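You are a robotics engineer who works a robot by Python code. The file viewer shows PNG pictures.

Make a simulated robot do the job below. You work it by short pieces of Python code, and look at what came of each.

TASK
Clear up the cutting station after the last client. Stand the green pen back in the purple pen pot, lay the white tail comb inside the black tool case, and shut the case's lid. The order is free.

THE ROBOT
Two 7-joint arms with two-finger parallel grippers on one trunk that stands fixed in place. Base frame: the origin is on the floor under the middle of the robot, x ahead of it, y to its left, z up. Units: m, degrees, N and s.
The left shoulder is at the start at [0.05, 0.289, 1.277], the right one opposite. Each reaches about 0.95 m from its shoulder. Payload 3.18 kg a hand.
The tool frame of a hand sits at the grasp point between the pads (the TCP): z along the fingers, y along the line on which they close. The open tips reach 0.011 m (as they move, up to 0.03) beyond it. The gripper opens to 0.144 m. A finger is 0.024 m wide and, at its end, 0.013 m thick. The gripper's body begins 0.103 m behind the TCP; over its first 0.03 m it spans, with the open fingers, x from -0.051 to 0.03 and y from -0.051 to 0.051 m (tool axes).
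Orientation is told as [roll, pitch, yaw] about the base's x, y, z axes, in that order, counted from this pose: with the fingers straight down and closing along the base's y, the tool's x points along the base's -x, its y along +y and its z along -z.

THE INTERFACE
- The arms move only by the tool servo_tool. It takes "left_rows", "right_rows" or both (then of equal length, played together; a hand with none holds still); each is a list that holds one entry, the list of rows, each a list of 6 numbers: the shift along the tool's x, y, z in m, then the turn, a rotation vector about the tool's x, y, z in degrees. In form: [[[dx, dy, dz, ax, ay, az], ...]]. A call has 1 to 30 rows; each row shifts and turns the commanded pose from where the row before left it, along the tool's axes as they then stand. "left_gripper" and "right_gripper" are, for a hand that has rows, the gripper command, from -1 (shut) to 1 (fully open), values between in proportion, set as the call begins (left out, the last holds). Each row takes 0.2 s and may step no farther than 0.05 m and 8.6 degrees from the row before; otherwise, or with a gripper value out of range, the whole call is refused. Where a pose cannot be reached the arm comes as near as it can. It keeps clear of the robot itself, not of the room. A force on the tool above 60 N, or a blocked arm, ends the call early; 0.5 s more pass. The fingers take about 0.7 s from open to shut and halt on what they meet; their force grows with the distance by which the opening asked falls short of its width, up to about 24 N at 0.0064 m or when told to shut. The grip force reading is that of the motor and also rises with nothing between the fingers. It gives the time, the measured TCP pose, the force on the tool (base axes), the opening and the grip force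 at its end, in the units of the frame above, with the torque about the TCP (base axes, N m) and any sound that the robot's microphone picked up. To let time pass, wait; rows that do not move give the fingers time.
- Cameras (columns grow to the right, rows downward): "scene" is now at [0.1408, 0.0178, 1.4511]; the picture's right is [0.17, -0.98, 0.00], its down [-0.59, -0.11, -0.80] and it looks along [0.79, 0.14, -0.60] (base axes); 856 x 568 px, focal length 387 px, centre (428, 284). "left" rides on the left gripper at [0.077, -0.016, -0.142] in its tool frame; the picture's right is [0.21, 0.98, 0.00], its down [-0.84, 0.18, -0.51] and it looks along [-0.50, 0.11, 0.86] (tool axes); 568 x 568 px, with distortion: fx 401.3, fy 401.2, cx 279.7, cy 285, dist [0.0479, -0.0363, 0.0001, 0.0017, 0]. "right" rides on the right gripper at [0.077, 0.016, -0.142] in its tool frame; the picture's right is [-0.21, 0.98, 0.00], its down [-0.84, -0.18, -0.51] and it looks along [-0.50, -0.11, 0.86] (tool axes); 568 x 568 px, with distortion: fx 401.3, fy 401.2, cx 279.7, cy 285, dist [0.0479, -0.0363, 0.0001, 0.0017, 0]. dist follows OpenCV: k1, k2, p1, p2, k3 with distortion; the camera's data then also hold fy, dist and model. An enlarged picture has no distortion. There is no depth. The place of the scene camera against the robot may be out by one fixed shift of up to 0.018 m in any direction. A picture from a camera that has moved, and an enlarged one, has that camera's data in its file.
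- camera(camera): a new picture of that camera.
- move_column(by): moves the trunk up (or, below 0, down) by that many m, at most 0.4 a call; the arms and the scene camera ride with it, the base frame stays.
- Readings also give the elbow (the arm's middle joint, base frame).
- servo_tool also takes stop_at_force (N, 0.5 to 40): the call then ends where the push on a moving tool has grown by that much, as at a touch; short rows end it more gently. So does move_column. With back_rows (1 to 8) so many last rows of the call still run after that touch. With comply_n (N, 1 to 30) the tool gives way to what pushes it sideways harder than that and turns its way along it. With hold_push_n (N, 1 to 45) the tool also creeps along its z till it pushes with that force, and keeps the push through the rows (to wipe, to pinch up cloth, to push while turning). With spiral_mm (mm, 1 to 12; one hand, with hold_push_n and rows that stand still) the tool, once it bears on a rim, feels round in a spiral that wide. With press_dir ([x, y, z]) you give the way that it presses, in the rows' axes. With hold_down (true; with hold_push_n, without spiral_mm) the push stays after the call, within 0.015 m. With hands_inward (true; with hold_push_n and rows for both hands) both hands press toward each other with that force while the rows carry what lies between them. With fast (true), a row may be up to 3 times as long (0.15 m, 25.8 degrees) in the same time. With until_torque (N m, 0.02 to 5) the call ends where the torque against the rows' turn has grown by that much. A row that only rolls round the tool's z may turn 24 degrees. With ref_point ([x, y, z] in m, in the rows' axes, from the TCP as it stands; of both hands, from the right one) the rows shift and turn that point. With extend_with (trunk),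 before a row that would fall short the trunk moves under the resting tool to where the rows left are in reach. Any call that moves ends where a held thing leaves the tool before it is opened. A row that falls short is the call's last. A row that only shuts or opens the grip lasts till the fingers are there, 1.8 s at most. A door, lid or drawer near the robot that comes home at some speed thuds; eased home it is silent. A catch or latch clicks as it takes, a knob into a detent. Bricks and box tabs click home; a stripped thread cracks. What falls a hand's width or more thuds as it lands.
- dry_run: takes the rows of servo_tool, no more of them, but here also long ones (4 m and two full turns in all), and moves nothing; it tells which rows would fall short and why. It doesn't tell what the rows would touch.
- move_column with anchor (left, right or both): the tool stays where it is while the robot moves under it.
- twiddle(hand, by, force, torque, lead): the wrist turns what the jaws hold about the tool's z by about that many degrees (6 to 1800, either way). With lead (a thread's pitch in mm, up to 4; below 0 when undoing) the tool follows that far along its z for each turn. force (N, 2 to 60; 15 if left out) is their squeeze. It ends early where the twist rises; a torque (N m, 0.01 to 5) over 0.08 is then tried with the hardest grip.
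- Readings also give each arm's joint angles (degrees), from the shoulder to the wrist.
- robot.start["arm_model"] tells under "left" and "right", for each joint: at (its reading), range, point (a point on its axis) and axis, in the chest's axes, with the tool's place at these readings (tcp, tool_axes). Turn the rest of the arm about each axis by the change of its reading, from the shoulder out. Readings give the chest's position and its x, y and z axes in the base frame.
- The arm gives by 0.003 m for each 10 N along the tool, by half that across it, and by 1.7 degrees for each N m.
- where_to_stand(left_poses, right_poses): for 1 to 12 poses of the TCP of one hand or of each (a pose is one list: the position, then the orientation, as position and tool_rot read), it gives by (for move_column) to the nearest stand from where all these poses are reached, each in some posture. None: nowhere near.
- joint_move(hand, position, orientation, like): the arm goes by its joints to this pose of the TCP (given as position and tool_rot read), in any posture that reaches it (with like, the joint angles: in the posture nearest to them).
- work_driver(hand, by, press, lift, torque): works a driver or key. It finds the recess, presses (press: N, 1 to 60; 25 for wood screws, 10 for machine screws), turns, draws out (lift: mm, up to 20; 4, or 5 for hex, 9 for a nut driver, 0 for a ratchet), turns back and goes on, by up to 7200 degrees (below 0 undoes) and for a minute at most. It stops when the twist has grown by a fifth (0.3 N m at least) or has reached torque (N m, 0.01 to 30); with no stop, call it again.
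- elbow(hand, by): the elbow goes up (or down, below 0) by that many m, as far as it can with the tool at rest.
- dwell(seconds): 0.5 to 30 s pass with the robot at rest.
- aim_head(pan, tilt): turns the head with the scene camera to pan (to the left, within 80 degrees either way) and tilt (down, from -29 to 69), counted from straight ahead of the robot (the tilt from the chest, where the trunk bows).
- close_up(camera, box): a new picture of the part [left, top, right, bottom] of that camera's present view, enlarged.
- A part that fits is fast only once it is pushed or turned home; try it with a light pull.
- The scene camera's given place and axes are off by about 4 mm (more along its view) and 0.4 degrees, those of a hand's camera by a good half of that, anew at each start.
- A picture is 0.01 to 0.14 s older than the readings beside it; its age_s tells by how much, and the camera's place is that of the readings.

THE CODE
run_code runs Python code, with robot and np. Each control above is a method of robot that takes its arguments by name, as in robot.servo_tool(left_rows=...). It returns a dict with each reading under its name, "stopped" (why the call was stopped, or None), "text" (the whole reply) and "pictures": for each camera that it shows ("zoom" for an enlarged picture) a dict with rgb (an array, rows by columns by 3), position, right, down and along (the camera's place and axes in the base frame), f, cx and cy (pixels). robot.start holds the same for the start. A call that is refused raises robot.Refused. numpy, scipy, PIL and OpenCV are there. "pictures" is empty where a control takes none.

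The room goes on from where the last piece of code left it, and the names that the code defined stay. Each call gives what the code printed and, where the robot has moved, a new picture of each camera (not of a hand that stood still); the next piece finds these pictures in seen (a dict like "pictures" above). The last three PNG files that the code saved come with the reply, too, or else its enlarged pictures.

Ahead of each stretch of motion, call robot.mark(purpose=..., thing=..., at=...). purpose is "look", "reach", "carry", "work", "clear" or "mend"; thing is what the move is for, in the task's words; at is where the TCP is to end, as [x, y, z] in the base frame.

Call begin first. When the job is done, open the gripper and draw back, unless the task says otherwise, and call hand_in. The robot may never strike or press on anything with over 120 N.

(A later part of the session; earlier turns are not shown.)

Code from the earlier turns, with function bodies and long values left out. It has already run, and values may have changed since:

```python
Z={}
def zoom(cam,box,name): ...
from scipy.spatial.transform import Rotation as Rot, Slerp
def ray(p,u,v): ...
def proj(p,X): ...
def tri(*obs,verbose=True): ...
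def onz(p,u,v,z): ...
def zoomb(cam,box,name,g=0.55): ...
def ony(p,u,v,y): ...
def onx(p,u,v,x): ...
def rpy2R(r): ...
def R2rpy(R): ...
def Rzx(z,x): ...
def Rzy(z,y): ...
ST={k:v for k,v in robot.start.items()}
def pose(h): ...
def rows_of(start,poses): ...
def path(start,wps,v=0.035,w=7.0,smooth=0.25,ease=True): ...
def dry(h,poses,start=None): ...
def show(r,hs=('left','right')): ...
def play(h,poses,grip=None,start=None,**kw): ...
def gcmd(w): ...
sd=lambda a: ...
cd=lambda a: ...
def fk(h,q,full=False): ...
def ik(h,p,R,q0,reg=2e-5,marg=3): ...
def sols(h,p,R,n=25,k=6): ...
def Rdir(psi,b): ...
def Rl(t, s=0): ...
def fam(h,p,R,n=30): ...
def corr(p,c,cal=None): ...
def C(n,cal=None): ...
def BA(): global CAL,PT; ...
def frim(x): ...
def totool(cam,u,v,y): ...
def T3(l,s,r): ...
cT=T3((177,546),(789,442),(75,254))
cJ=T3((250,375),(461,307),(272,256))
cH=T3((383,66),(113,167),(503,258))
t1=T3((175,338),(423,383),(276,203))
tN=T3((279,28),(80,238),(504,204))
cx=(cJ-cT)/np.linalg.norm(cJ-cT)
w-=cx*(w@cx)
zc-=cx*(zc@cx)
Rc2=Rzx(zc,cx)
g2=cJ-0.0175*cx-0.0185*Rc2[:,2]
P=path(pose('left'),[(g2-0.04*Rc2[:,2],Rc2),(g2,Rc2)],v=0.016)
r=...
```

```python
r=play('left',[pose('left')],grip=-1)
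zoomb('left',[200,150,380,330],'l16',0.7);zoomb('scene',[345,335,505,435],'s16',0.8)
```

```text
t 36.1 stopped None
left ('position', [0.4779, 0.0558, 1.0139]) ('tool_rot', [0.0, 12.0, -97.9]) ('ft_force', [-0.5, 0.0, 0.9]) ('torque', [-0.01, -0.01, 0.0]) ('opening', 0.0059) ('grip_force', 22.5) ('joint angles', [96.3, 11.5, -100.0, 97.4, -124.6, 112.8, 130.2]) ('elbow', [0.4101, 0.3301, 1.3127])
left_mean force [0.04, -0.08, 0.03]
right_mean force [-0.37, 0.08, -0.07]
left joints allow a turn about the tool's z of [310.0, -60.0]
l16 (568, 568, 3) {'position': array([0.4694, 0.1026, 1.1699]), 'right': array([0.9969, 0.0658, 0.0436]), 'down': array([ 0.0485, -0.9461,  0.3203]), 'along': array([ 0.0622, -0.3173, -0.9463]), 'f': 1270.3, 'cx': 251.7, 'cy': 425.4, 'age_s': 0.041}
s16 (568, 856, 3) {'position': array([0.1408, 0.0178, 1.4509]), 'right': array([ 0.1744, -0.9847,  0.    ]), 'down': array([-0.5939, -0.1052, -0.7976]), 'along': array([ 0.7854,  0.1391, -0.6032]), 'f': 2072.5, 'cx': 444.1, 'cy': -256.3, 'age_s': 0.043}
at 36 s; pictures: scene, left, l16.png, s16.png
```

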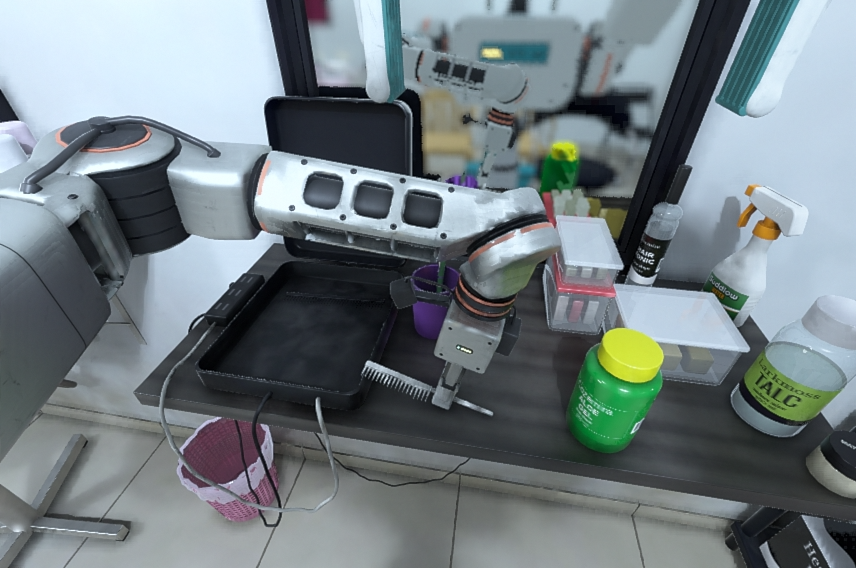

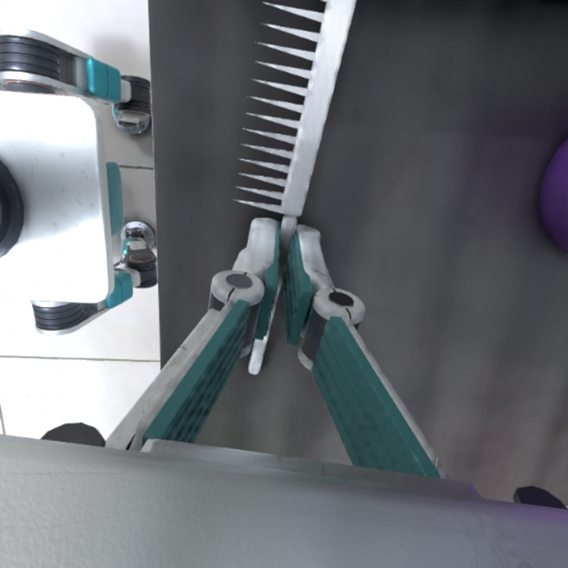

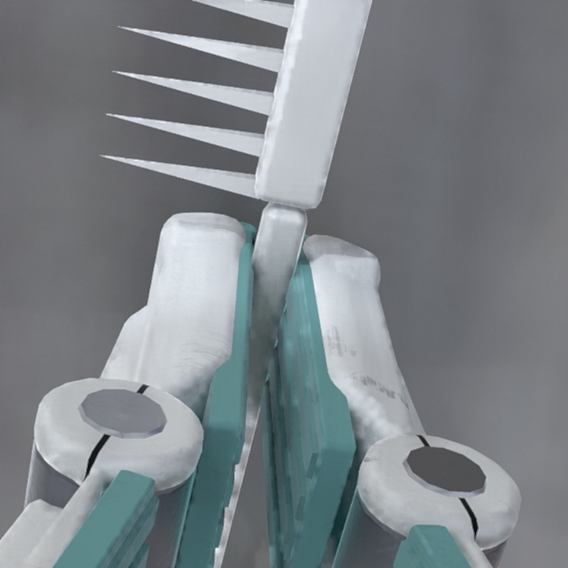

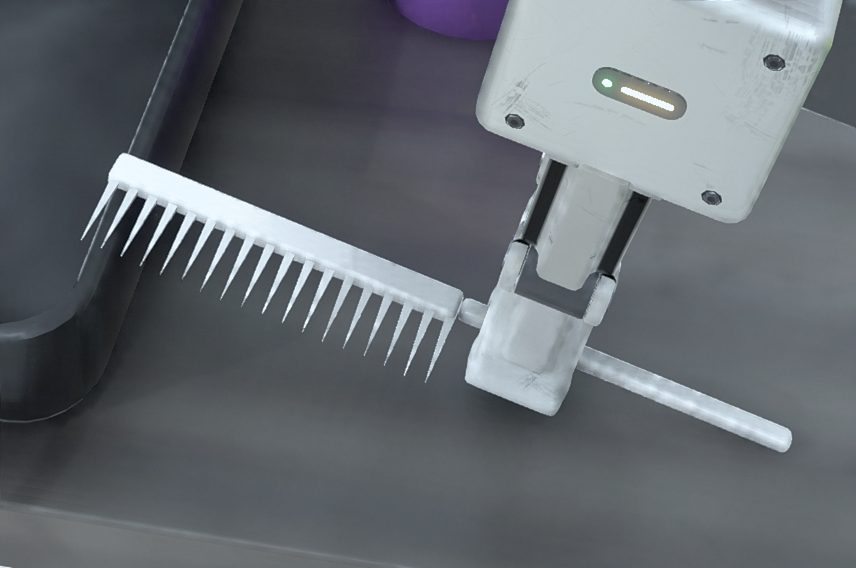

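```python
p,R=pose('left');Rk=Rzx([0,-sd(3),-cd(3)],[0,1,0])
robot.mark(purpose="carry",thing="white tail comb",at=[0.555,0.272,1.014])
P=path((p,R),[(p+[0.003,0.003,0.062],R),([0.552,0.27,1.072],Rk),([0.555,0.272,1.028],Rk)],v=0.022)
r=dry('left',P)
if 'every row' in r['text']:
    r=play('left',P)
    zoomb('scene',[180,250,430,420],'s17',0.6)
```

```text
every row is in reach
t 40.0 stopped None
left ('position', [0.5549, 0.2717, 1.0301]) ('tool_rot', [0.3, -2.9, -90.0]) ('ft_force', [0.0, 0.8, 0.3]) ('torque', [0.03, -0.01, 0.02]) ('opening', 0.0059) ('grip_force', 23.2) ('joint angles', [94.3, 46.2, -95.3, 98.5, -117.7, 102.5, 110.1]) ('elbow', [0.3256, 0.5285, 1.2971])
left joints allow a turn about the tool's z of [280.0, -90.0]
s17 (568, 856, 3) {'position': array([0.1409, 0.0178, 1.4509]), 'right': array([ 0.1744, -0.9847,  0.    ]), 'down': array([-0.5939, -0.1052, -0.7976]), 'along': array([ 0.7854,  0.1391, -0.6032]), 'f': 1294.3, 'cx': 839.0, 'cy': 113.6, 'age_s': 0.034}
at 40 s; pictures: scene, left, s17.png
```

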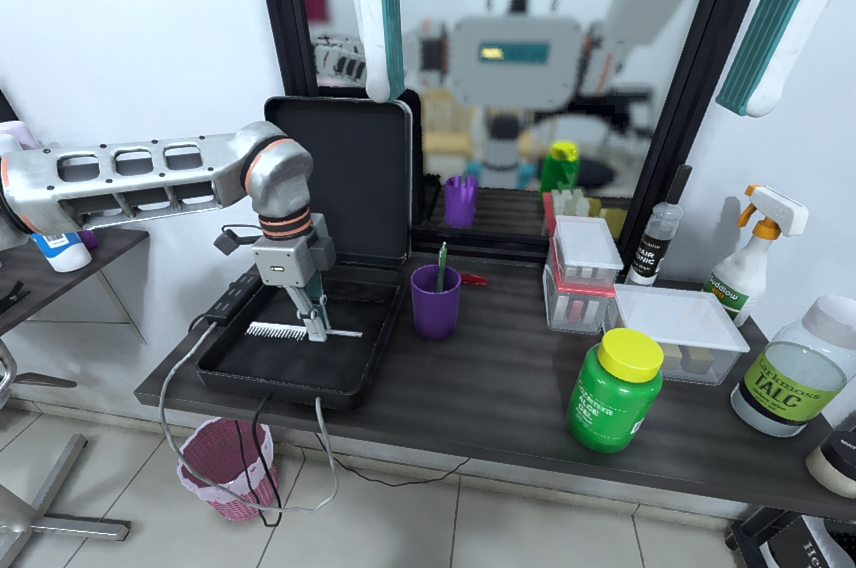

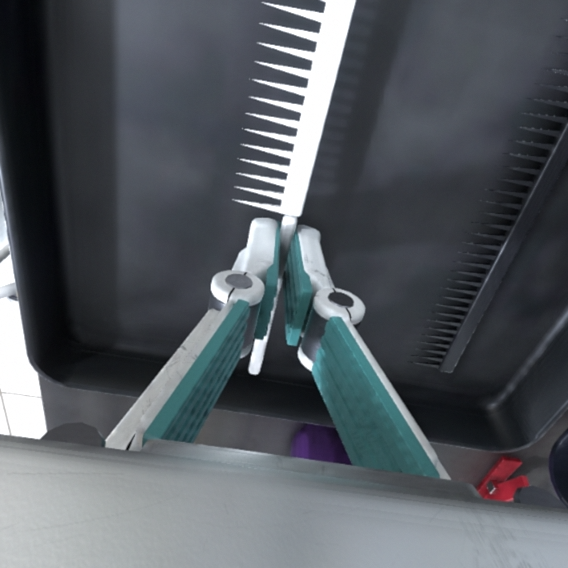

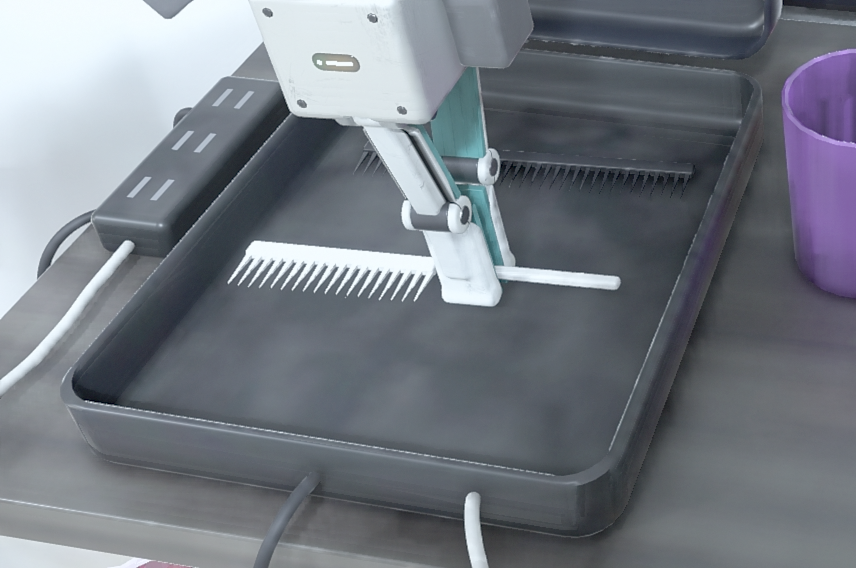

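```python
p,R=pose('left')
robot.mark(purpose="carry",thing="white tail comb",at=[0.555,0.272,1.014])
r=play('left',path((p,R),[([0.555,0.272,1.011],R)],v=0.004,ease=False),stop_at_force=2.5)
p,R=pose('left')
robot.mark(purpose="clear",thing="white tail comb",at=p.round(3).tolist())
r=play('left',[(p,R)],grip=gcmd(0.03))
zoomb('scene',[180,250,430,420],'s18',0.6);zoomb('scene',[250,70,440,170],'s19',0.55)
```

```text
t 41.8 stopped stopped in row 5 (left hand): the force on the tool changed by as much as was asked; the commanded pose now lies on the row's line, as far along as the tool got
left ('position', [0.5557, 0.2718, 1.0133]) ('tool_rot', [0.3, -2.9, -90.1]) ('ft_force', [0.2, 0.3, 0.4]) ('torque', [-0.01, 0.02, -0.02]) ('opening', 0.0059) ('grip_force', 22.6) ('joint angles', [92.5, 46.2, -95.5, 98.4, -118.5, 100.8, 110.8]) ('elbow', [0.3225, 0.5296, 1.287])
left joints allow a turn about the tool's z of [280.0, -90.0]
stopped in row 5 (left hand) the force on the tool changed by as much as was asked; the commanded pose now lies on the row's line, as far along as the tool got
t 42.6 stopped None
left ('position', [0.5567, 0.2717, 1.0158]) ('tool_rot', [0.4, -2.9, -90.1]) ('ft_force', [1.4, 0.7, 4.7]) ('torque', [0.03, -0.08, -0.03]) ('opening', 0.03) ('grip_force', 0.1) ('joint angles', [92.6, 46.2, -95.4, 98.4, -118.5, 100.9, 110.8]) ('elbow', [0.319, 0.5297, 1.2879])
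left_mean force [1.17, 0.03, 2.72]
right_mean force [0.13, -0.17, 0.04]
left joints allow a turn about the tool's z of [280.0, -90.0]
s18 (568, 856, 3) {'position': array([0.1407, 0.0177, 1.451 ]), 'right': array([ 0.1744, -0.9847, -0.0001]), 'down': array([-0.5938, -0.1051, -0.7977]), 'along': array([ 0.7855,  0.1392, -0.6031]), 'f': 1294.3, 'cx': 839.0, 'cy': 113.6, 'age_s': 0.033}
s19 (568, 856, 3) {'position': array([0.1407, 0.0177, 1.451 ]), 'right': array([ 0.1744, -0.9847, -0.0001]), 'down': array([-0.5938, -0.1051, -0.7977]), 'along': array([ 0.7855,  0.1392, -0.6031]), 'f': 1745.2, 'cx': 801.9, 'cy': 1022.9, 'age_s': 0.033}
at 43 s; pictures: scene, left, s18.png, s19.png
```

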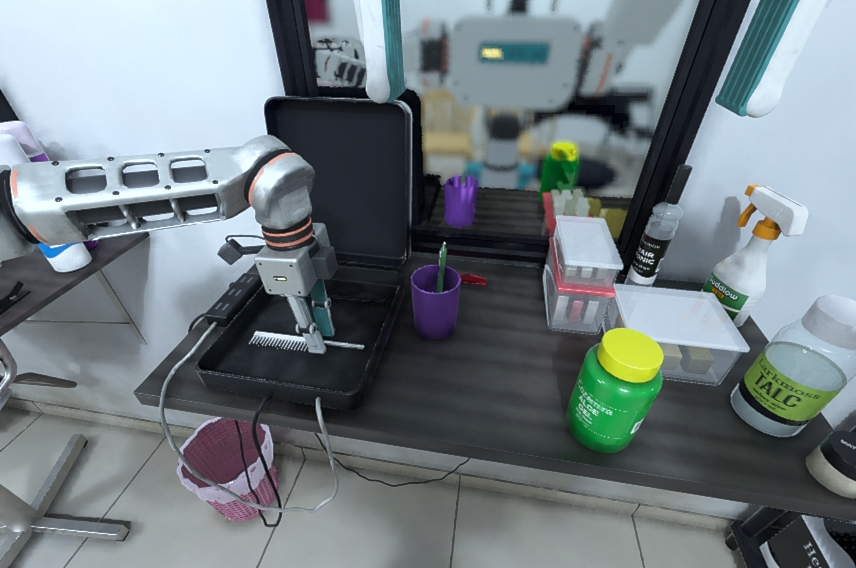

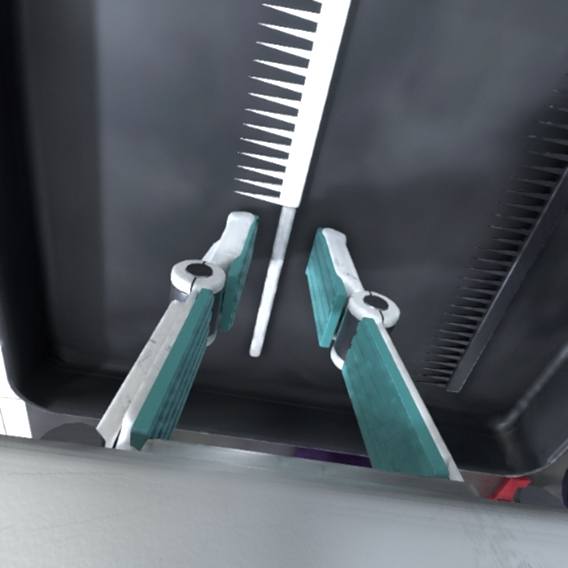

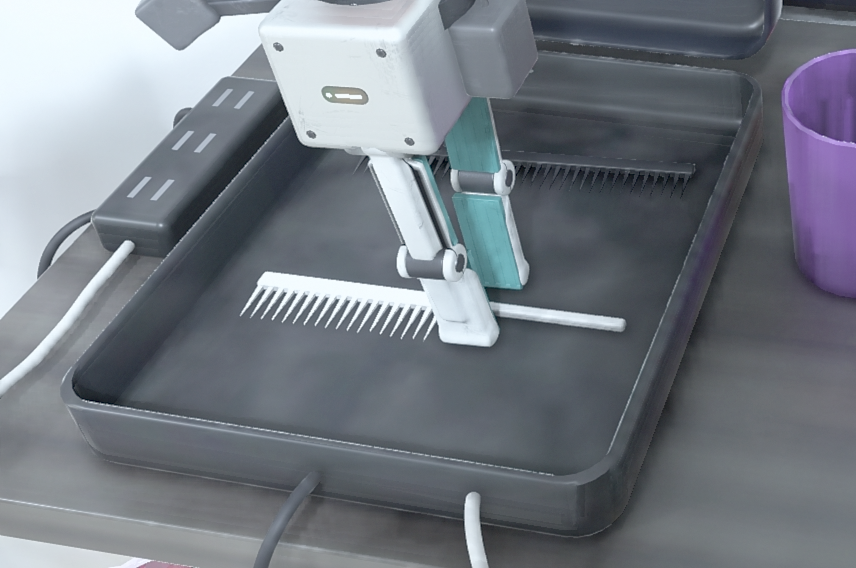

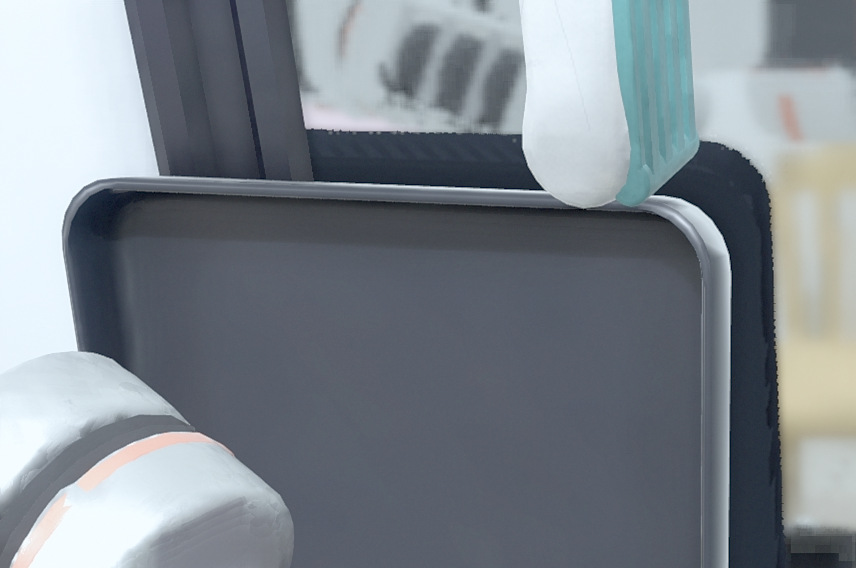

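```python
def plane(n,a,b):
    c=C(n);o,d1=ray(c,*a);_,d2=ray(c,*b);N=np.cross(d1,d2);N/=np.linalg.norm(N);return N,N@o
def line_at(pls,axis,vals):
    for v in vals:
        A=[N for N,_ in pls]+[np.eye(3)[axis]*100];b=[d for _,d in pls]+[v*100]
        X=np.linalg.lstsq(np.array(A),np.array(b),rcond=None)[0];print('  ',X.round(4),((np.array(A)@X-b)*1000).round(1))
print('right rim');line_at([plane('l10',(277,0),(424,568)),plane('s3',(567,115),(564,450)),plane('r2',(228,205),(366,528)),plane('l3',(93,200),(3,390))],2,[1.03,1.3])
print('left rim');line_at([plane('s3',(216,100),(266,435)),plane('l3',(466,265),(441,560))],2,[1.03,1.3])
print('right back');line_at([plane('l10',(332,0),(453,568)),plane('s3',(582,115),(578,440)),plane('r2',(220,225),(338,525))],2,[1.03,1.3])
print('lid bottom rim');line_at([plane('l11',(0,232),(300,218)),plane('s4',(200,202),(660,249)),plane('l3',(140,170),(435,223))],1,[.2,.39])
print('base back rim');line_at([plane('l11',(20,248),(280,235)),plane('s4',(200,217),(650,263)),plane('l3',(150,160),(430,210))],1,[.2,.39])
print('lid inner fillet');line_at([plane('l11',(0,128),(300,118)),plane('s4',(230,135),(660,178)),plane('l3',(130,223),(420,277))],1,[.2,.39])
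print('top rim',[onx(C('s5'),400,198,x).round(3) for x in(.78,.79,.80,.81)])
print('top back',[onx(C('s5'),400,184,x).round(3) for x in(.80,.81,.82,.83,.84)])
print('refl top',[onx(C('s5'),400,132,x).round(3) for x in(.90,.92,.94,.96,.98)])
print('mirror frame base',onz(C('l10'),520,481,0.98),onz(C('s4'),800,195,0.98))
print('glass bottom');line_at([plane('l10',(415,347),(568,347)),plane('s3',(585,384),(850,402))],1,[.1])
```

```text
right rim
   [0.7356 0.1694 1.03  ] [ 0.5 -1.1 -0.6 -0.   0. ]
   [0.7723 0.1669 1.3   ] [ 0.2  1.1  1.1  0.1 -0. ]
left rim
   [0.7358 0.4148 1.03  ] [ 0. -0. -0.]
   [0.7867 0.4156 1.3   ] [ 0. -0. -0.]
right back
   [0.7511 0.1635 1.03  ] [-0.2  0.5  0.3  0. ]
   [0.7983 0.162  1.3   ] [-0.2  0.5  0.3  0. ]
lid bottom rim
   [0.7364 0.2    1.0209] [0.2 0.2 0.4 0. ]
   [0.7383 0.39   1.0202] [0.1 0.1 0.2 0. ]
base back rim
   [0.7318 0.2    1.0161] [0.9 0.8 1.6 0. ]
   [0.7335 0.39   1.0151] [0.8 0.7 1.5 0. ]
lid inner fillet
   [0.7671 0.2    1.0363] [-1.2 -0.9 -2.  -0. ]
   [0.7688 0.39   1.0372] [-2.1 -1.7 -3.6 -0. ]
top rim [array([0.78 , 0.278, 1.306]), array([0.79 , 0.282, 1.304]), array([0.8  , 0.286, 1.302]), array([0.81, 0.29, 1.3 ])]
top back [array([0.8  , 0.286, 1.307]), array([0.81 , 0.29 , 1.304]), array([0.82 , 0.294, 1.302]), array([0.83 , 0.298, 1.3  ]), array([0.84 , 0.302, 1.298])]
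refl top [array([0.9  , 0.323, 1.305]), array([0.92 , 0.331, 1.301]), array([0.94 , 0.339, 1.298]), array([0.96 , 0.347, 1.294]), array([0.98 , 0.356, 1.29 ])]
mirror frame base [0.84106721 0.14570773 0.98      ] [0.84752138 0.15690999 0.98      ]
glass bottom
   [0.8456 0.1    1.057 ] [-0. -0. -0.]
at 43 s; pictures: none, as the robot has not moved
```

```python
H=np.array([0.736,0,1.018]);LL=0.294;TH=0.035;YC=0.36
er=lambda th:np.array([-cd(th),0,sd(th)]);en=lambda th:np.array([sd(th),0,cd(th)])
def zt(w): return np.interp(w,[0.006,0.032,0.045,0.07,0.1,0.144],[0.029,0.028,0.0275,0.0255,0.021,0.009])
def from_tip(X,R,w,side): return X-R@np.array([0.012,side*w/2,zt(w)])
def tips(p,R,w): return [p+R@np.array([0.012,s_*w/2,zt(w)]) for s_ in(-1,1)]
def far_pose(th,t,s,w,dep,off=0):
    R=Rl(t,s);rho=90-th-t
    n=TH+off+max(0,np.tan(np.radians(-rho)))*(dep-0.006)
    return from_tip(H+[0,YC,0]+er(th)*(LL-dep)+en(th)*n,R,w,1),R
def near_pose(th,t,s,w,dep):
    R=Rl(t,s);rho=90-th-t
    return from_tip(H+[0,YC,0]+er(th)*(LL-dep)-en(th)*dep*np.tan(np.radians(rho)),R,w,-1),R
p,R=pose('left')
for t0,s0,t1,s1 in((35,30,45,40),(35,20,45,35),(30,20,40,35),(35,30,50,45),(40,35,50,40)):
    st=far_pose(100,t0,s0,0.045,0.014)
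    P=[(p+[0,0,0.1],R),(st[0]+[-0.06,0,0.04],st[1]),(st[0]+[0,0,0.04],st[1]),st]
    for th in(85,70,55):P.append(far_pose(th,t0,np.interp(th,[0,100],[s1,s0]),0.045,0.02))
    for th in(40,25,12,0):P.append(near_pose(th,np.interp(th,[0,55],[t1,t0]),np.interp(th,[0,100],[s1,s0]),0.07,0.014 if th else -0.005))
    P.append((P[-1][0]+[0,0,-0.02],P[-1][1]));P.append((P[-1][0]+[-0.02,0.08,0.12],P[-1][1]))
    print(t0,s0,t1,s1,end=' ');dry('left',P)
    q=ST['left_joint angles']
    for i,(a_,B) in enumerate(P):
        q,e=ik('left',a_,B,q)
        if i in(3,6,8,10):print('    ',a_.round(3),q.round(0),round(e,4),fk('left',q,1)[2][3].round(2))
```

```text
35 30 45 40 every row is in reach
     [0.791 0.363 1.298] [103.  36. -75.  40. -99.  92.  59.] 0.0 [0.35 0.48 1.35]
     [0.572 0.366 1.274] [ 95.  74. -69. 102. -91.  83.  85.] 0.0 [0.17 0.63 1.3 ]
     [0.488 0.366 1.174] [ 86.  94. -78. 123. -78.  56.  82.] 0.0 [0.05 0.65 1.28]
     [0.442 0.367 1.067] [ 81. 102. -96. 129. -64.  33.  63.] 0.0 [0.   0.65 1.28]
35 20 45 35 every row is in reach
     [0.791 0.358 1.298] [ 105.   37.  -80.   50. -107.   89.   71.] 0.0 [0.35 0.48 1.36]
     [0.572 0.362 1.274] [ 101.   73.  -74.  106. -100.   85.   93.] 0.0 [0.18 0.63 1.31]
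     [0.488 0.363 1.175] [ 92.  94. -81. 127. -90.  59.  94.] 0.0 [0.06 0.65 1.28]
     [0.442 0.365 1.067] [ 85. 103. -99. 133. -82.  33.  81.] 0.0 [-0.    0.65  1.28]
30 20 40 35 every row is in reach
     [0.791 0.358 1.301] [ 108.   31.  -82.   38. -107.   97.   64.] 0.0 [0.36 0.45 1.38]
     [0.573 0.362 1.277] [ 103.   70.  -75.  102. -100.   92.   91.] 0.0 [0.2  0.62 1.32]
     [0.491 0.363 1.172] [ 93.  91. -81. 124. -90.  65.  94.] 0.0 [0.08 0.65 1.28]
     [0.446 0.365 1.068] [ 85. 101. -96. 131. -83.  39.  84.] 0.0 [0.01 0.65 1.28]
35 30 50 45 every row is in reach
     [0.791 0.363 1.298] [103.  36. -75.  40. -99.  92.  59.] 0.0 [0.35 0.48 1.35]
     [0.572 0.367 1.274] [ 93.  75. -68. 101. -88.  82.  83.] 0.0 [0.17 0.63 1.3 ]
     [0.487 0.368 1.175] [ 85.  96. -79. 122. -69.  52.  73.] 0.0 [0.04 0.65 1.28]
     [0.439 0.37  1.066] [  85.  103. -104.  126.  -47.   34.   40.] 0.0 [-0.    0.65  1.27]
40 35 50 40 every row is in reach
     [0.792 0.366 1.294] [ 99.  39. -71.  44. -94.  87.  56.] 0.0 [0.34 0.5  1.33]
     [0.573 0.367 1.271] [ 89.  77. -66. 104. -86.  75.  83.] 0.0 [0.16 0.64 1.29]
     [0.485 0.367 1.176] [ 82.  97. -76. 125. -73.  49.  77.] 0.0 [0.04 0.65 1.29]
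     [0.439 0.367 1.067] [ 81. 104. -99. 130. -58.  28.  55.] 0.0 [-0.01  0.65  1.28]
at 43 s; pictures: scene
```

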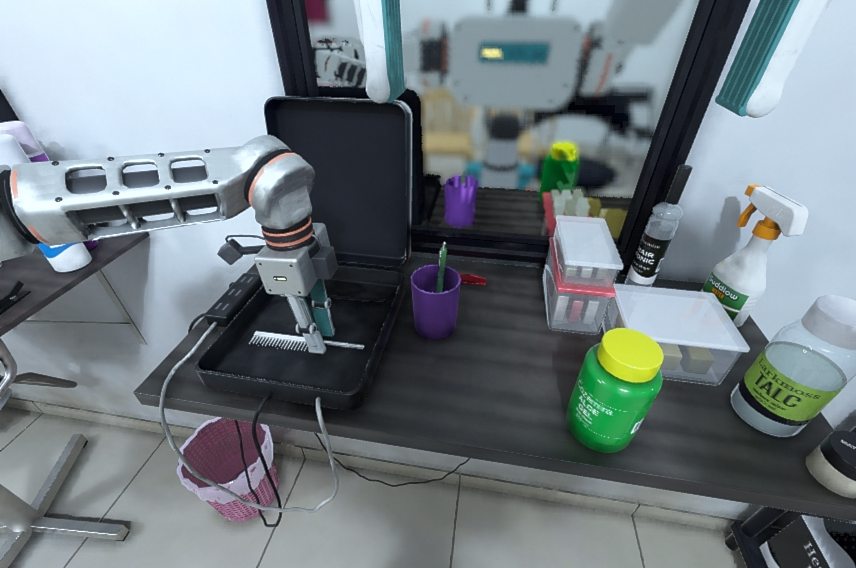

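```python
p,R=pose('left');t0,s0=30,20
st=far_pose(100,t0,s0,0.045,0.014);RL=st[1]
hv=st[0]-0.04*RL[:,2]+[0,0,0.008]
Rm=Slerp([0,1],Rot.from_matrix([R,RL]))
P=path((p,R),[(p+[0,0,0.09],R),(hv+[-0.085,-0.02,-0.003],Rm(0.85).as_matrix()),(hv,RL)],v=0.036)
print(np.array([tips(a_,B,0.045)[1] for a_,B in P]).round(3)[-6:])
r=dry('left',P)
if 'every row' in r['text']:
    robot.mark(purpose="reach",thing="black tool case's lid",at=st[0].round(3).tolist())
    r=play('left',P,grip=gcmd(0.045))
    zoomb('left',[130,100,430,400],'l20',0.55);zoomb('scene',[230,20,440,160],'s20',0.6)
```

```text
[[0.694 0.341 1.275]
 [0.714 0.35  1.302]
 [0.74  0.358 1.318]
 [0.772 0.366 1.325]
 [0.798 0.372 1.326]
 [0.807 0.374 1.327]]
every row is in reach
t 46.4 stopped None
left ('position', [0.774, 0.3713, 1.3361]) ('tool_rot', [31.3, -17.2, -100.4]) ('ft_force', [0.0, 0.2, 0.1]) ('torque', [0.0, 0.02, -0.01]) ('opening', 0.0448) ('grip_force', 0.1) ('joint angles', [111.4, 32.3, -83.0, 37.9, -107.9, 101.7, 62.1]) ('elbow', [0.3512, 0.4554, 1.3995])
left joints allow a turn about the tool's z of [230.0, -110.0]
l20 (568, 568, 3) {'position': array([0.7072, 0.4919, 1.4233]), 'right': array([0.8852, 0.1924, 0.4235]), 'down': array([-0.2246, -0.6205,  0.7514]), 'along': array([ 0.4073, -0.7603, -0.5061]), 'f': 764.6, 'cx': 283.9, 'cy': 349.6, 'age_s': 0.044}
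s20 (568, 856, 3) {'position': array([0.1408, 0.0178, 1.4509]), 'right': array([ 0.1743, -0.9847,  0.    ]), 'down': array([-0.5939, -0.1052, -0.7977]), 'along': array([ 0.7854,  0.139 , -0.6031]), 'f': 1571.7, 'cx': 805.3, 'cy': 1071.1, 'age_s': 0.046}
at 46 s; pictures: scene, left, l20.png, s20.png
```

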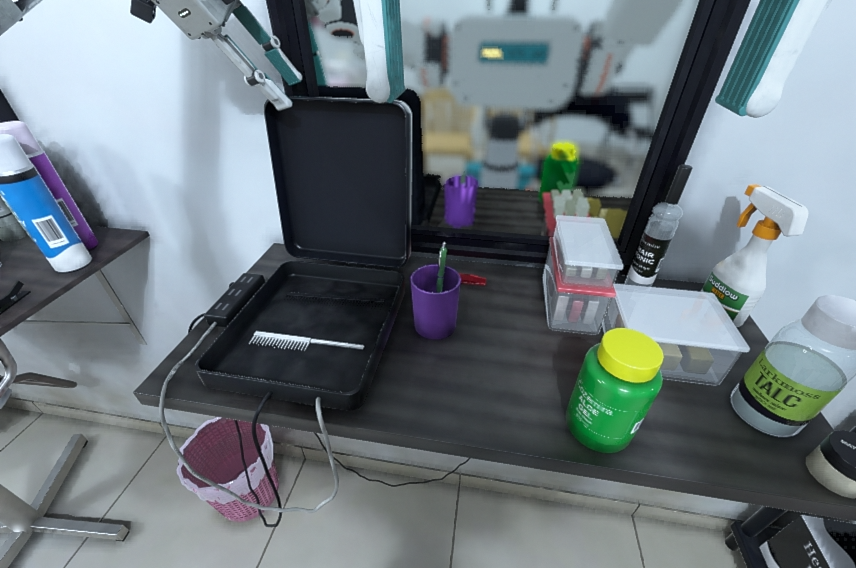

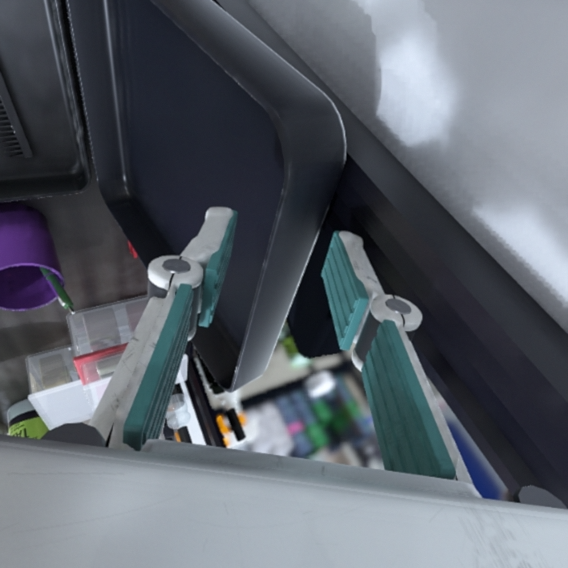

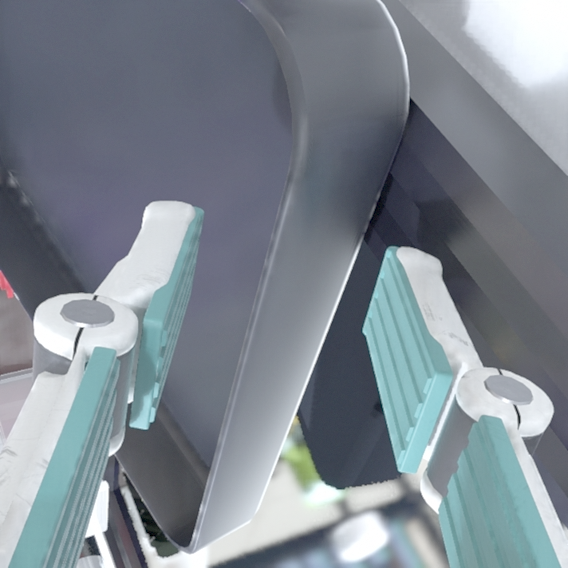

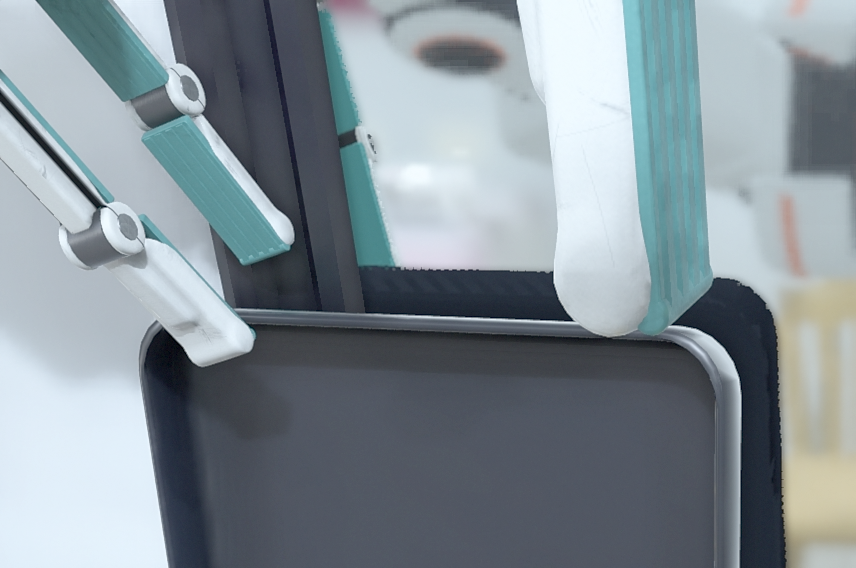

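```python
Z['l20f']=seen['left']
print('top rim inner');line_at([plane('l20',(279,210),(197,520)),plane('s20',(270,323),(660,340))],1,[.36,.2])
print('top rim outer');line_at([plane('l20',(285,210),(200,520)),plane('s20',(270,318),(660,335))],1,[.36,.2])
print('top back');line_at([plane('l20',(374,210),(257,512)),plane('s20',(270,310),(570,322))],1,[.36,.2])
print('frame outer edge (wall)');line_at([plane('l20f',(245,0),(568,322)),plane('s20',(165,0),(224,300))],2,[1.1,1.3,1.38])
print('frame outer front edge');line_at([plane('l20',(412,102),(568,255)),plane('s20',(182,0),(237,305))],2,[1.3,1.38])
print('frame inner edge');line_at([plane('l20f',(440,408),(505,478)),plane('s20',(318,0),(365,310))],2,[1.3,1.38])
p,R=pose('left');print(tips(p,R,0.045),tri((C('l20'),386,247),(C('s20'),243,265)))
zoomb('left',[300,130,568,500],'l21',0.45);zoomb('scene',[262,20,332,110],'s21',0.45)
```

```text
top rim inner
   [0.7871 0.36   1.304 ] [ 0. -0. -0.]
   [0.7849 0.2    1.3037] [-0.  0. -0.]
top rim outer
   [0.7875 0.36   1.3058] [-0.  0.  0.]
   [0.785  0.2    1.3055] [-0.  0.  0.]
top back
   [0.8186 0.36   1.3021] [-0.  0.  0.]
   [0.816  0.2    1.3022] [-0.  0.  0.]
frame outer edge (wall)
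   [0.8357 0.4026 1.1   ] [-0.  0. -0.]
   [0.8396 0.4022 1.3   ] [-0.  0. -0.]
   [0.8411 0.402  1.38  ] [-0.  0. -0.]
frame outer front edge
   [0.8291 0.3908 1.3   ] [-0.  0.  0.]
   [0.8353 0.392  1.38  ] [ 0. -0.  0.]
frame inner edge
   [0.8166 0.3266 1.3   ] [-0.  0.  0.]
   [0.8286 0.3315 1.38  ] [-0.  0.  0.]
[0.8083 0.373  1.3214] [array([-0.1,  0.1, -0.3]), array([ 0.1, -0.1,  0.3])]
[array([0.76933363, 0.37323244, 1.29893832]), array([0.80840055, 0.37309095, 1.32127116])] [0.80826873 0.37299391 1.32140552]
l21 (568, 568, 3) {'position': array([0.7072, 0.4919, 1.4233]), 'right': array([0.8852, 0.1924, 0.4235]), 'down': array([-0.2246, -0.6205,  0.7514]), 'along': array([ 0.4073, -0.7603, -0.5061]), 'f': 621.4, 'cx': 127.5, 'cy': 238.4, 'age_s': 0.044}
s21 (568, 856, 3) {'position': array([0.1408, 0.0178, 1.4509]), 'right': array([ 0.1743, -0.9847,  0.    ]), 'down': array([-0.5939, -0.1052, -0.7977]), 'along': array([ 0.7854,  0.139 , -0.6031]), 'f': 2444.8, 'cx': 1254.8, 'cy': 1666.1, 'age_s': 0.046}
at 46 s; pictures: l21.png, s21.png
```

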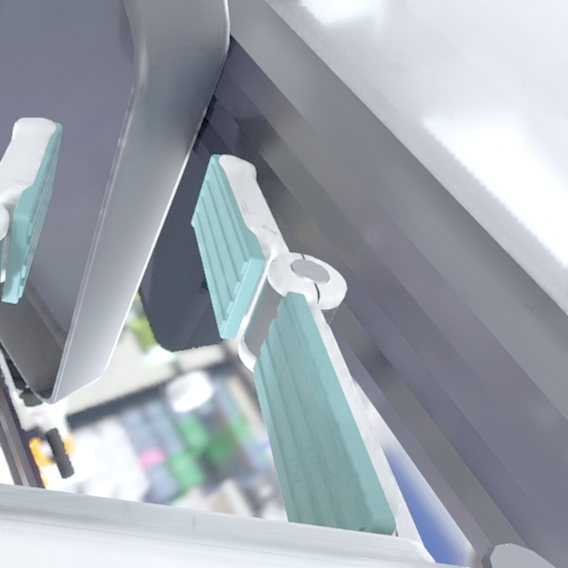

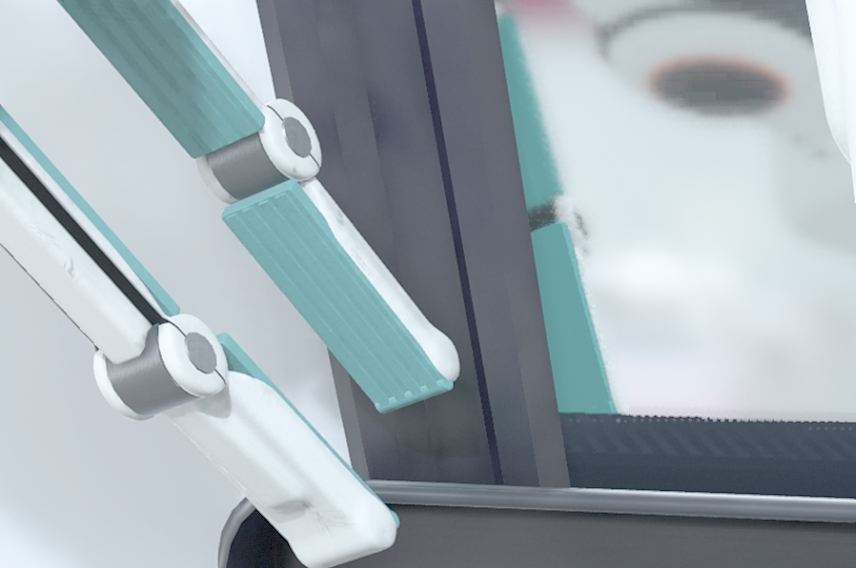

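```python
def bear(n,u,v):
    o,d=ray(C(n),u,v);return o[:2],np.degrees(np.arctan2(d[1],d[0]))
def cross2(a,b):
    (o1,t1_),(o2,t2_)=a,b
    k=np.linalg.solve(np.array([[cd(t1_),-cd(t2_)],[sd(t1_),-sd(t2_)]]),o2-o1);return (o1+k[0]*np.array([cd(t1_),sd(t1_)])).round(4)
for n,qs in(('l21',[(270,5),(566,314),(231,37),(566,432),(354,409),(425,497)]),('s21',[(257,0),(352,475),(280,0),(370,475),(417,0),(498,480),(517,270),(537,485),(494,0),(569,485)])):
    print(n,[round(bear(n,*q)[1],2) for q in qs])
print('outer front',cross2(bear('l21',400,236),bear('s21',352,475)))
print('inner',cross2(bear('l21',354,409),bear('s21',537,485)),cross2(bear('l21',354,409),bear('s21',569,485)))
print('refl lid top');line_at([plane('l20',(297,416),(314,470)),plane('s20',(365,267),(550,272))],1,[.3,.2])
print([onz(C('l20'),*q,1.304).round(3) for q in[(297,416),(312,468),(330,487)]])
print([ony(C('l20'),*q,0.165).round(3) for q in[(345,488),(395,481)]])
print([ony(C('l10'),*q,0.165).round(3) for q in[(398,0),(440,200)]],[ony(C('s20'),*q,0.165).round(3) for q in[(777,350),(783,560)]])
print('frame bottom front top edge');line_at([plane('l10',(430,437),(568,436)),plane('s4',(745,125),(856,134))],1,[.1])
print('frame bottom edge');line_at([plane('l10',(436,481),(568,480)),plane('s4',(742,174),(856,184))],1,[.1])
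```

```text
l21 [np.float64(-34.61), np.float64(-34.75), np.float64(-39.82), np.float64(-40.26), np.float64(-52.04), np.float64(-51.36)]
s21 [np.float64(28.79), np.float64(28.85), np.float64(28.39), np.float64(28.51), np.float64(25.96), np.float64(26.01), np.float64(24.95), np.float64(25.25), np.float64(24.57), np.float64(24.61)]
outer front [0.8237 0.3935]
inner [0.8246 0.34  ] [0.8299 0.3331]
refl lid top
   [0.801  0.3    1.3233] [ 0. -0.  0.]
   [0.8421 0.2    1.3161] [ 0. -0. -0.]
[array([0.817, 0.27 , 1.304]), array([0.835, 0.222, 1.304]), array([0.851, 0.196, 1.304])]
[array([0.873, 0.165, 1.295]), array([0.901, 0.165, 1.3  ])]
[array([0.905, 0.165, 1.13 ]), array([0.918, 0.165, 1.042])] [array([0.887, 0.165, 1.279]), array([0.895, 0.165, 1.181])]
frame bottom front top edge
   [0.8315 0.1    1.0256] [0. 0. 0.]
frame bottom edge
   [0.8275 0.1    1.0021] [ 0.  0. -0.]
at 46 s; pictures: none, as the robot has not moved
```

```python
H=np.array([0.735,0,1.018]);LL=0.292;TH=0.034;YC=0.27
def far_pose(th,t,s,w,dep,off=0):
    R=Rl(t,s);rho=90-th-t
    n=TH+off+max(0,np.tan(np.radians(-rho)))*dep
    return from_tip(H+[0,YC,0]+er(th)*(LL-dep)+en(th)*n,R,w,1),R
p,R=pose('left')
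for t0,s0,t1,s1 in((30,20,45,35),(30,20,45,40),(25,15,45,45),(25,20,40,35),(22,10,40,40)):
    st=far_pose(100,t0,s0,0.045,0.010,0.001)
    P=[(st[0]-0.025*st[1][:,2],st[1]),st]
    for th in(85,70,55):P.append(far_pose(th,t0,np.interp(th,[0,100],[s1,s0]),0.045,0.02))
    for th in(40,25,12,0):P.append(near_pose(th,np.interp(th,[0,55],[t1,t0]),np.interp(th,[0,100],[s1,s0]),0.07,0.014 if th else -0.005))
    P.append((P[-1][0]+[0,0,-0.02],P[-1][1]));P.append((P[-1][0]+[-0.02,0.08,0.12],P[-1][1]))
    print(t0,s0,t1,s1,np.round(tips(*st,0.045),4).tolist(),end=' ');dry('left',P)
    q=ST['left_joint angles']
    for i,(a_,B) in enumerate(P):
        q,e=ik('left',a_,B,q)
        if i in(1,4,6,8):print('    ',a_.round(3),q.round(0),round(e,4),fk('left',q,1)[2][3].round(2))
```

```text
30 20 45 35 [[0.7877, 0.27, 1.2657], [0.8267, 0.27, 1.2882]] every row is in reach
     [0.792 0.268 1.303] [ 107.   28.  -81.   46. -109.   94.   77.] 0.0 [0.37 0.43 1.38]
     [0.572 0.272 1.275] [ 101.   62.  -72.  108. -105.   89.  106.] 0.0 [0.24 0.6  1.32]
     [0.49  0.273 1.173] [  87.   82.  -75.  134. -105.   61.  116.] 0.0 [0.13 0.64 1.28]
     [0.443 0.275 1.067] [  74.   93.  -88.  141. -115.   30.  121.] 0.0043 [0.06 0.65 1.27]
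30 20 45 40 [[0.7877, 0.27, 1.2657], [0.8267, 0.27, 1.2882]] every row is in reach
     [0.792 0.268 1.303] [ 107.   28.  -81.   46. -109.   94.   77.] 0.0 [0.37 0.43 1.38]
     [0.572 0.273 1.275] [  99.   63.  -71.  107. -103.   88.  104.] 0.0 [0.24 0.6  1.32]
     [0.49  0.275 1.173] [ 85.  84. -74. 132. -98.  57. 111.] 0.0 [0.12 0.65 1.28]
     [0.443 0.277 1.067] [ 72.  94. -88. 139. -99.  25. 106.] 0.0 [0.06 0.65 1.28]
25 15 45 45 [[0.7845, 0.27, 1.2694], [0.8253, 0.27, 1.2884]] every row is in reach
     [0.792 0.266 1.306] [ 110.   20.  -86.   34. -111.  101.   72.] 0.0 [0.38 0.38 1.4 ]
     [0.574 0.273 1.278] [ 102.   60.  -73.  103. -102.   93.  102.] 0.0 [0.25 0.59 1.33]
     [0.492 0.276 1.171] [ 85.  83. -75. 129. -92.  57. 106.] 0.0 [0.12 0.65 1.28]
     [0.444 0.28  1.066] [ 73.  94. -91. 135. -75.  24.  82.] 0.0 [0.06 0.65 1.27]
25 20 40 35 [[0.7845, 0.27, 1.2694], [0.8253, 0.27, 1.2884]] every row is in reach
     [0.792 0.268 1.306] [ 109.   21.  -84.   32. -108.  101.   68.] 0.0 [0.38 0.39 1.39]
     [0.574 0.272 1.278] [ 102.   59.  -73.  103. -104.   95.  103.] 0.0 [0.25 0.59 1.33]
     [0.493 0.273 1.17 ] [  88.   80.  -74.  130. -102.   66.  114.] 0.0 [0.15 0.64 1.28]
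     [0.447 0.275 1.068] [  75.   91.  -86.  140. -111.   37.  119.] 0.0 [0.08 0.65 1.27]
22 10 40 40 [[0.7829, 0.27, 1.2717], [0.8246, 0.27, 1.2886]] every row is in reach
     [0.793 0.263 1.307] [ 112.   11.  -90.   20. -114.  107.   65.] 0.0 [0.39 0.33 1.41]
     [0.575 0.27  1.28 ] [ 105.   57.  -75.  101. -106.  100.  103.] 0.0 [0.27 0.58 1.34]
     [0.494 0.274 1.169] [ 88.  79. -75. 129. -99.  66. 112.] 0.0 [0.15 0.64 1.28]
     [0.447 0.277 1.067] [ 74.  92. -87. 137. -95.  32. 104.] 0.0 [0.07 0.65 1.27]
at 46 s; pictures: scene
```

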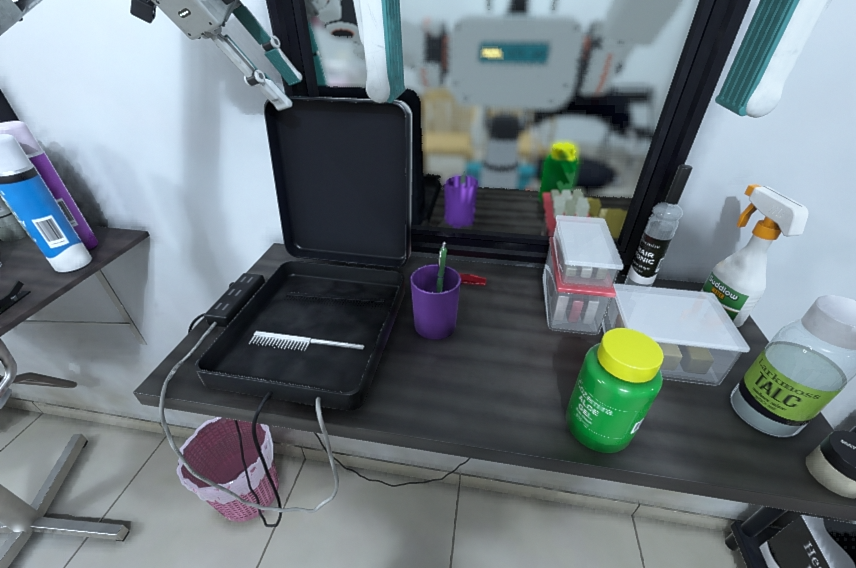

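```python
t0,s0,t1,s1=26,17,42,40
st=far_pose(100,t0,s0,0.045,0.010,0.0);RL=st[1]
mid=st[0]-0.024*RL[:,2]+[0.001,0,0.001]
robot.mark(purpose="reach",thing="black tool case's lid",at=st[0].round(3).tolist())
r=play('left',path(pose('left'),[(mid,RL)],v=0.03))
if not r['stopped']:
    r=play('left',path(pose('left'),[st],v=0.004,ease=False),stop_at_force=2.5)
print(tips(*pose('left'),0.045))
zoomb('left',[180,130,400,350],'l22',0.55);zoomb('scene',[260,40,440,160],'s22',0.6)
```

```text
t 48.1 stopped None
left ('position', [0.7833, 0.275, 1.3294]) ('tool_rot', [27.2, -15.4, -97.5]) ('ft_force', [0.4, 0.5, 0.4]) ('torque', [0.01, 0.02, 0.0]) ('opening', 0.0448) ('grip_force', 0.1) ('joint angles', [111.5, 23.0, -84.9, 37.5, -110.2, 101.6, 72.1]) ('elbow', [0.374, 0.4027, 1.4055])
left joints allow a turn about the tool's z of [240.0, -100.0]
t 49.5 stopped stopped in row 4 (left hand): the force on the tool changed by as much as was asked; the commanded pose now lies on the row's line, as far along as the tool got
left ('position', [0.785, 0.2718, 1.3205]) ('tool_rot', [26.9, -15.0, -97.4]) ('ft_force', [0.5, -1.2, 0.2]) ('torque', [0.03, -0.03, -0.02]) ('opening', 0.0452) ('grip_force', 0.3) ('joint angles', [110.9, 22.5, -85.0, 37.2, -110.2, 101.2, 72.3]) ('elbow', [0.3741, 0.3981, 1.4034])
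left joints allow a turn about the tool's z of [240.0, -100.0]
stopped in row 4 (left hand) the force on the tool changed by as much as was asked; the commanded pose now lies on the row's line, as far along as the tool got
[array([0.77777603, 0.27536914, 1.28387248]), array([0.81825136, 0.27542601, 1.3035383 ])]
l22 (568, 568, 3) {'position': array([0.7195, 0.387 , 1.4166]), 'right': array([0.9052, 0.2036, 0.373 ]), 'down': array([-0.1551, -0.6589,  0.736 ]), 'along': array([ 0.3957, -0.7241, -0.5649]), 'f': 1040.6, 'cx': 257.8, 'cy': 399.5, 'age_s': 0.016}
s22 (568, 856, 3) {'position': array([0.1406, 0.0176, 1.4509]), 'right': array([ 0.1744, -0.9847, -0.0001]), 'down': array([-0.5938, -0.1051, -0.7977]), 'along': array([ 0.7855,  0.1392, -0.603 ]), 'f': 1833.6, 'cx': 797.2, 'cy': 1154.9, 'age_s': 0.019}
at 49 s; pictures: scene, left, l22.png, s22.png
```

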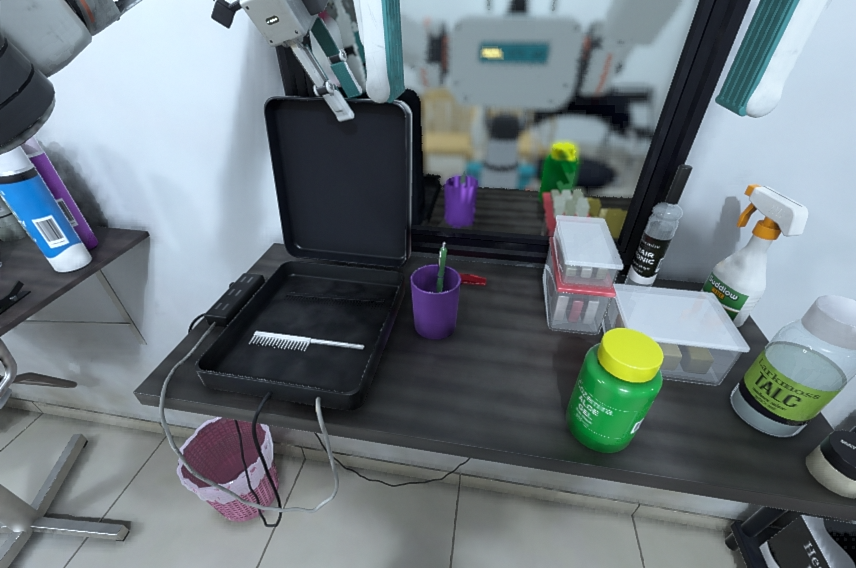

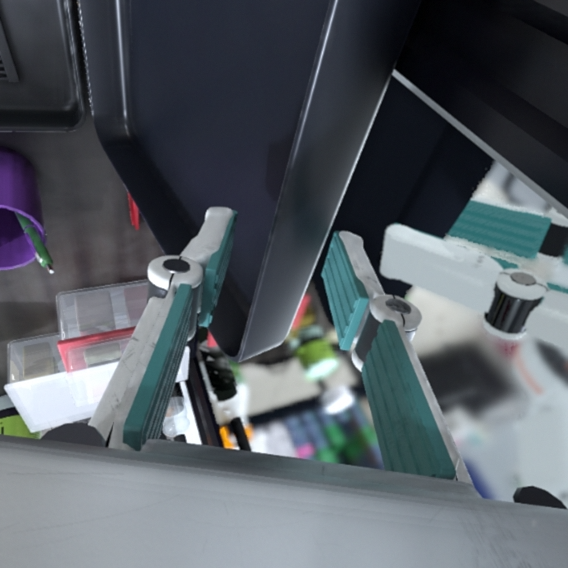

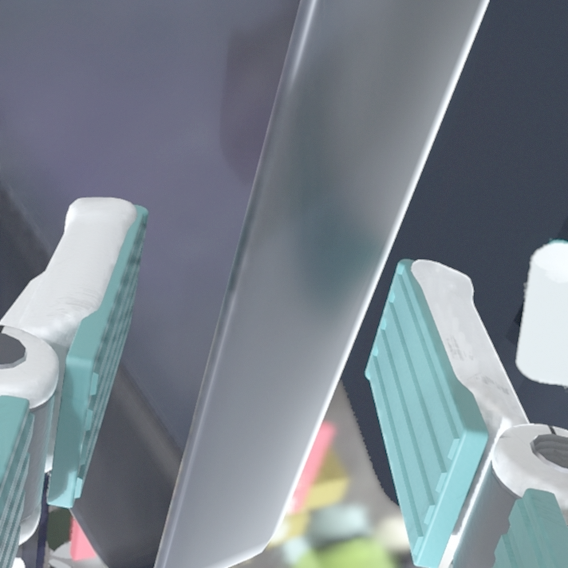

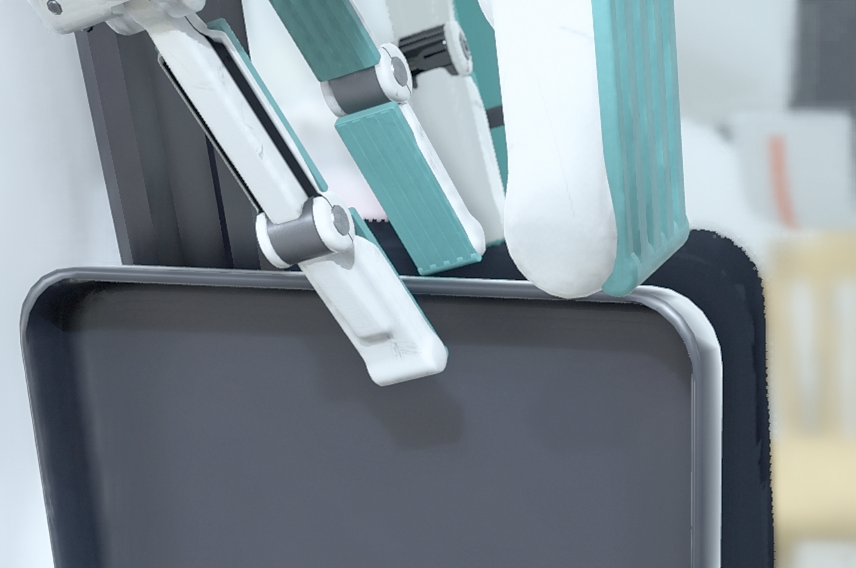

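```python
print(onz(C('l22'),399,261,1.3035),onz(C('l22'),564,240,1.3035),ony(C('l22'),564,240,0.2754))
print(onz(C('l22'),472,285,1.311),onz(C('l22'),531,256,1.311))
print('top back');line_at([plane('l22',(489,0),(266,545)),plane('s22',(90,266),(520,282))],1,[.275])
print([proj(C('l22'),[x,0.2754,1.3035]).round(0) for x in(0.818,0.86,0.865,0.87)])
```

```text
[0.81781583 0.27555344 1.3035    ] [0.85522114 0.27588095 1.3035    ] [0.85581065 0.2754     1.30301289]
[0.82958326 0.2747855  1.311     ] [0.84017742 0.2802682  1.311     ]
top back
   [0.8153 0.275  1.3021] [ 0.  0. -0.]
[array([400., 262.]), array([582., 240.]), array([602., 237.]), array([621., 235.])]
at 49 s; pictures: none, as the robot has not moved
```

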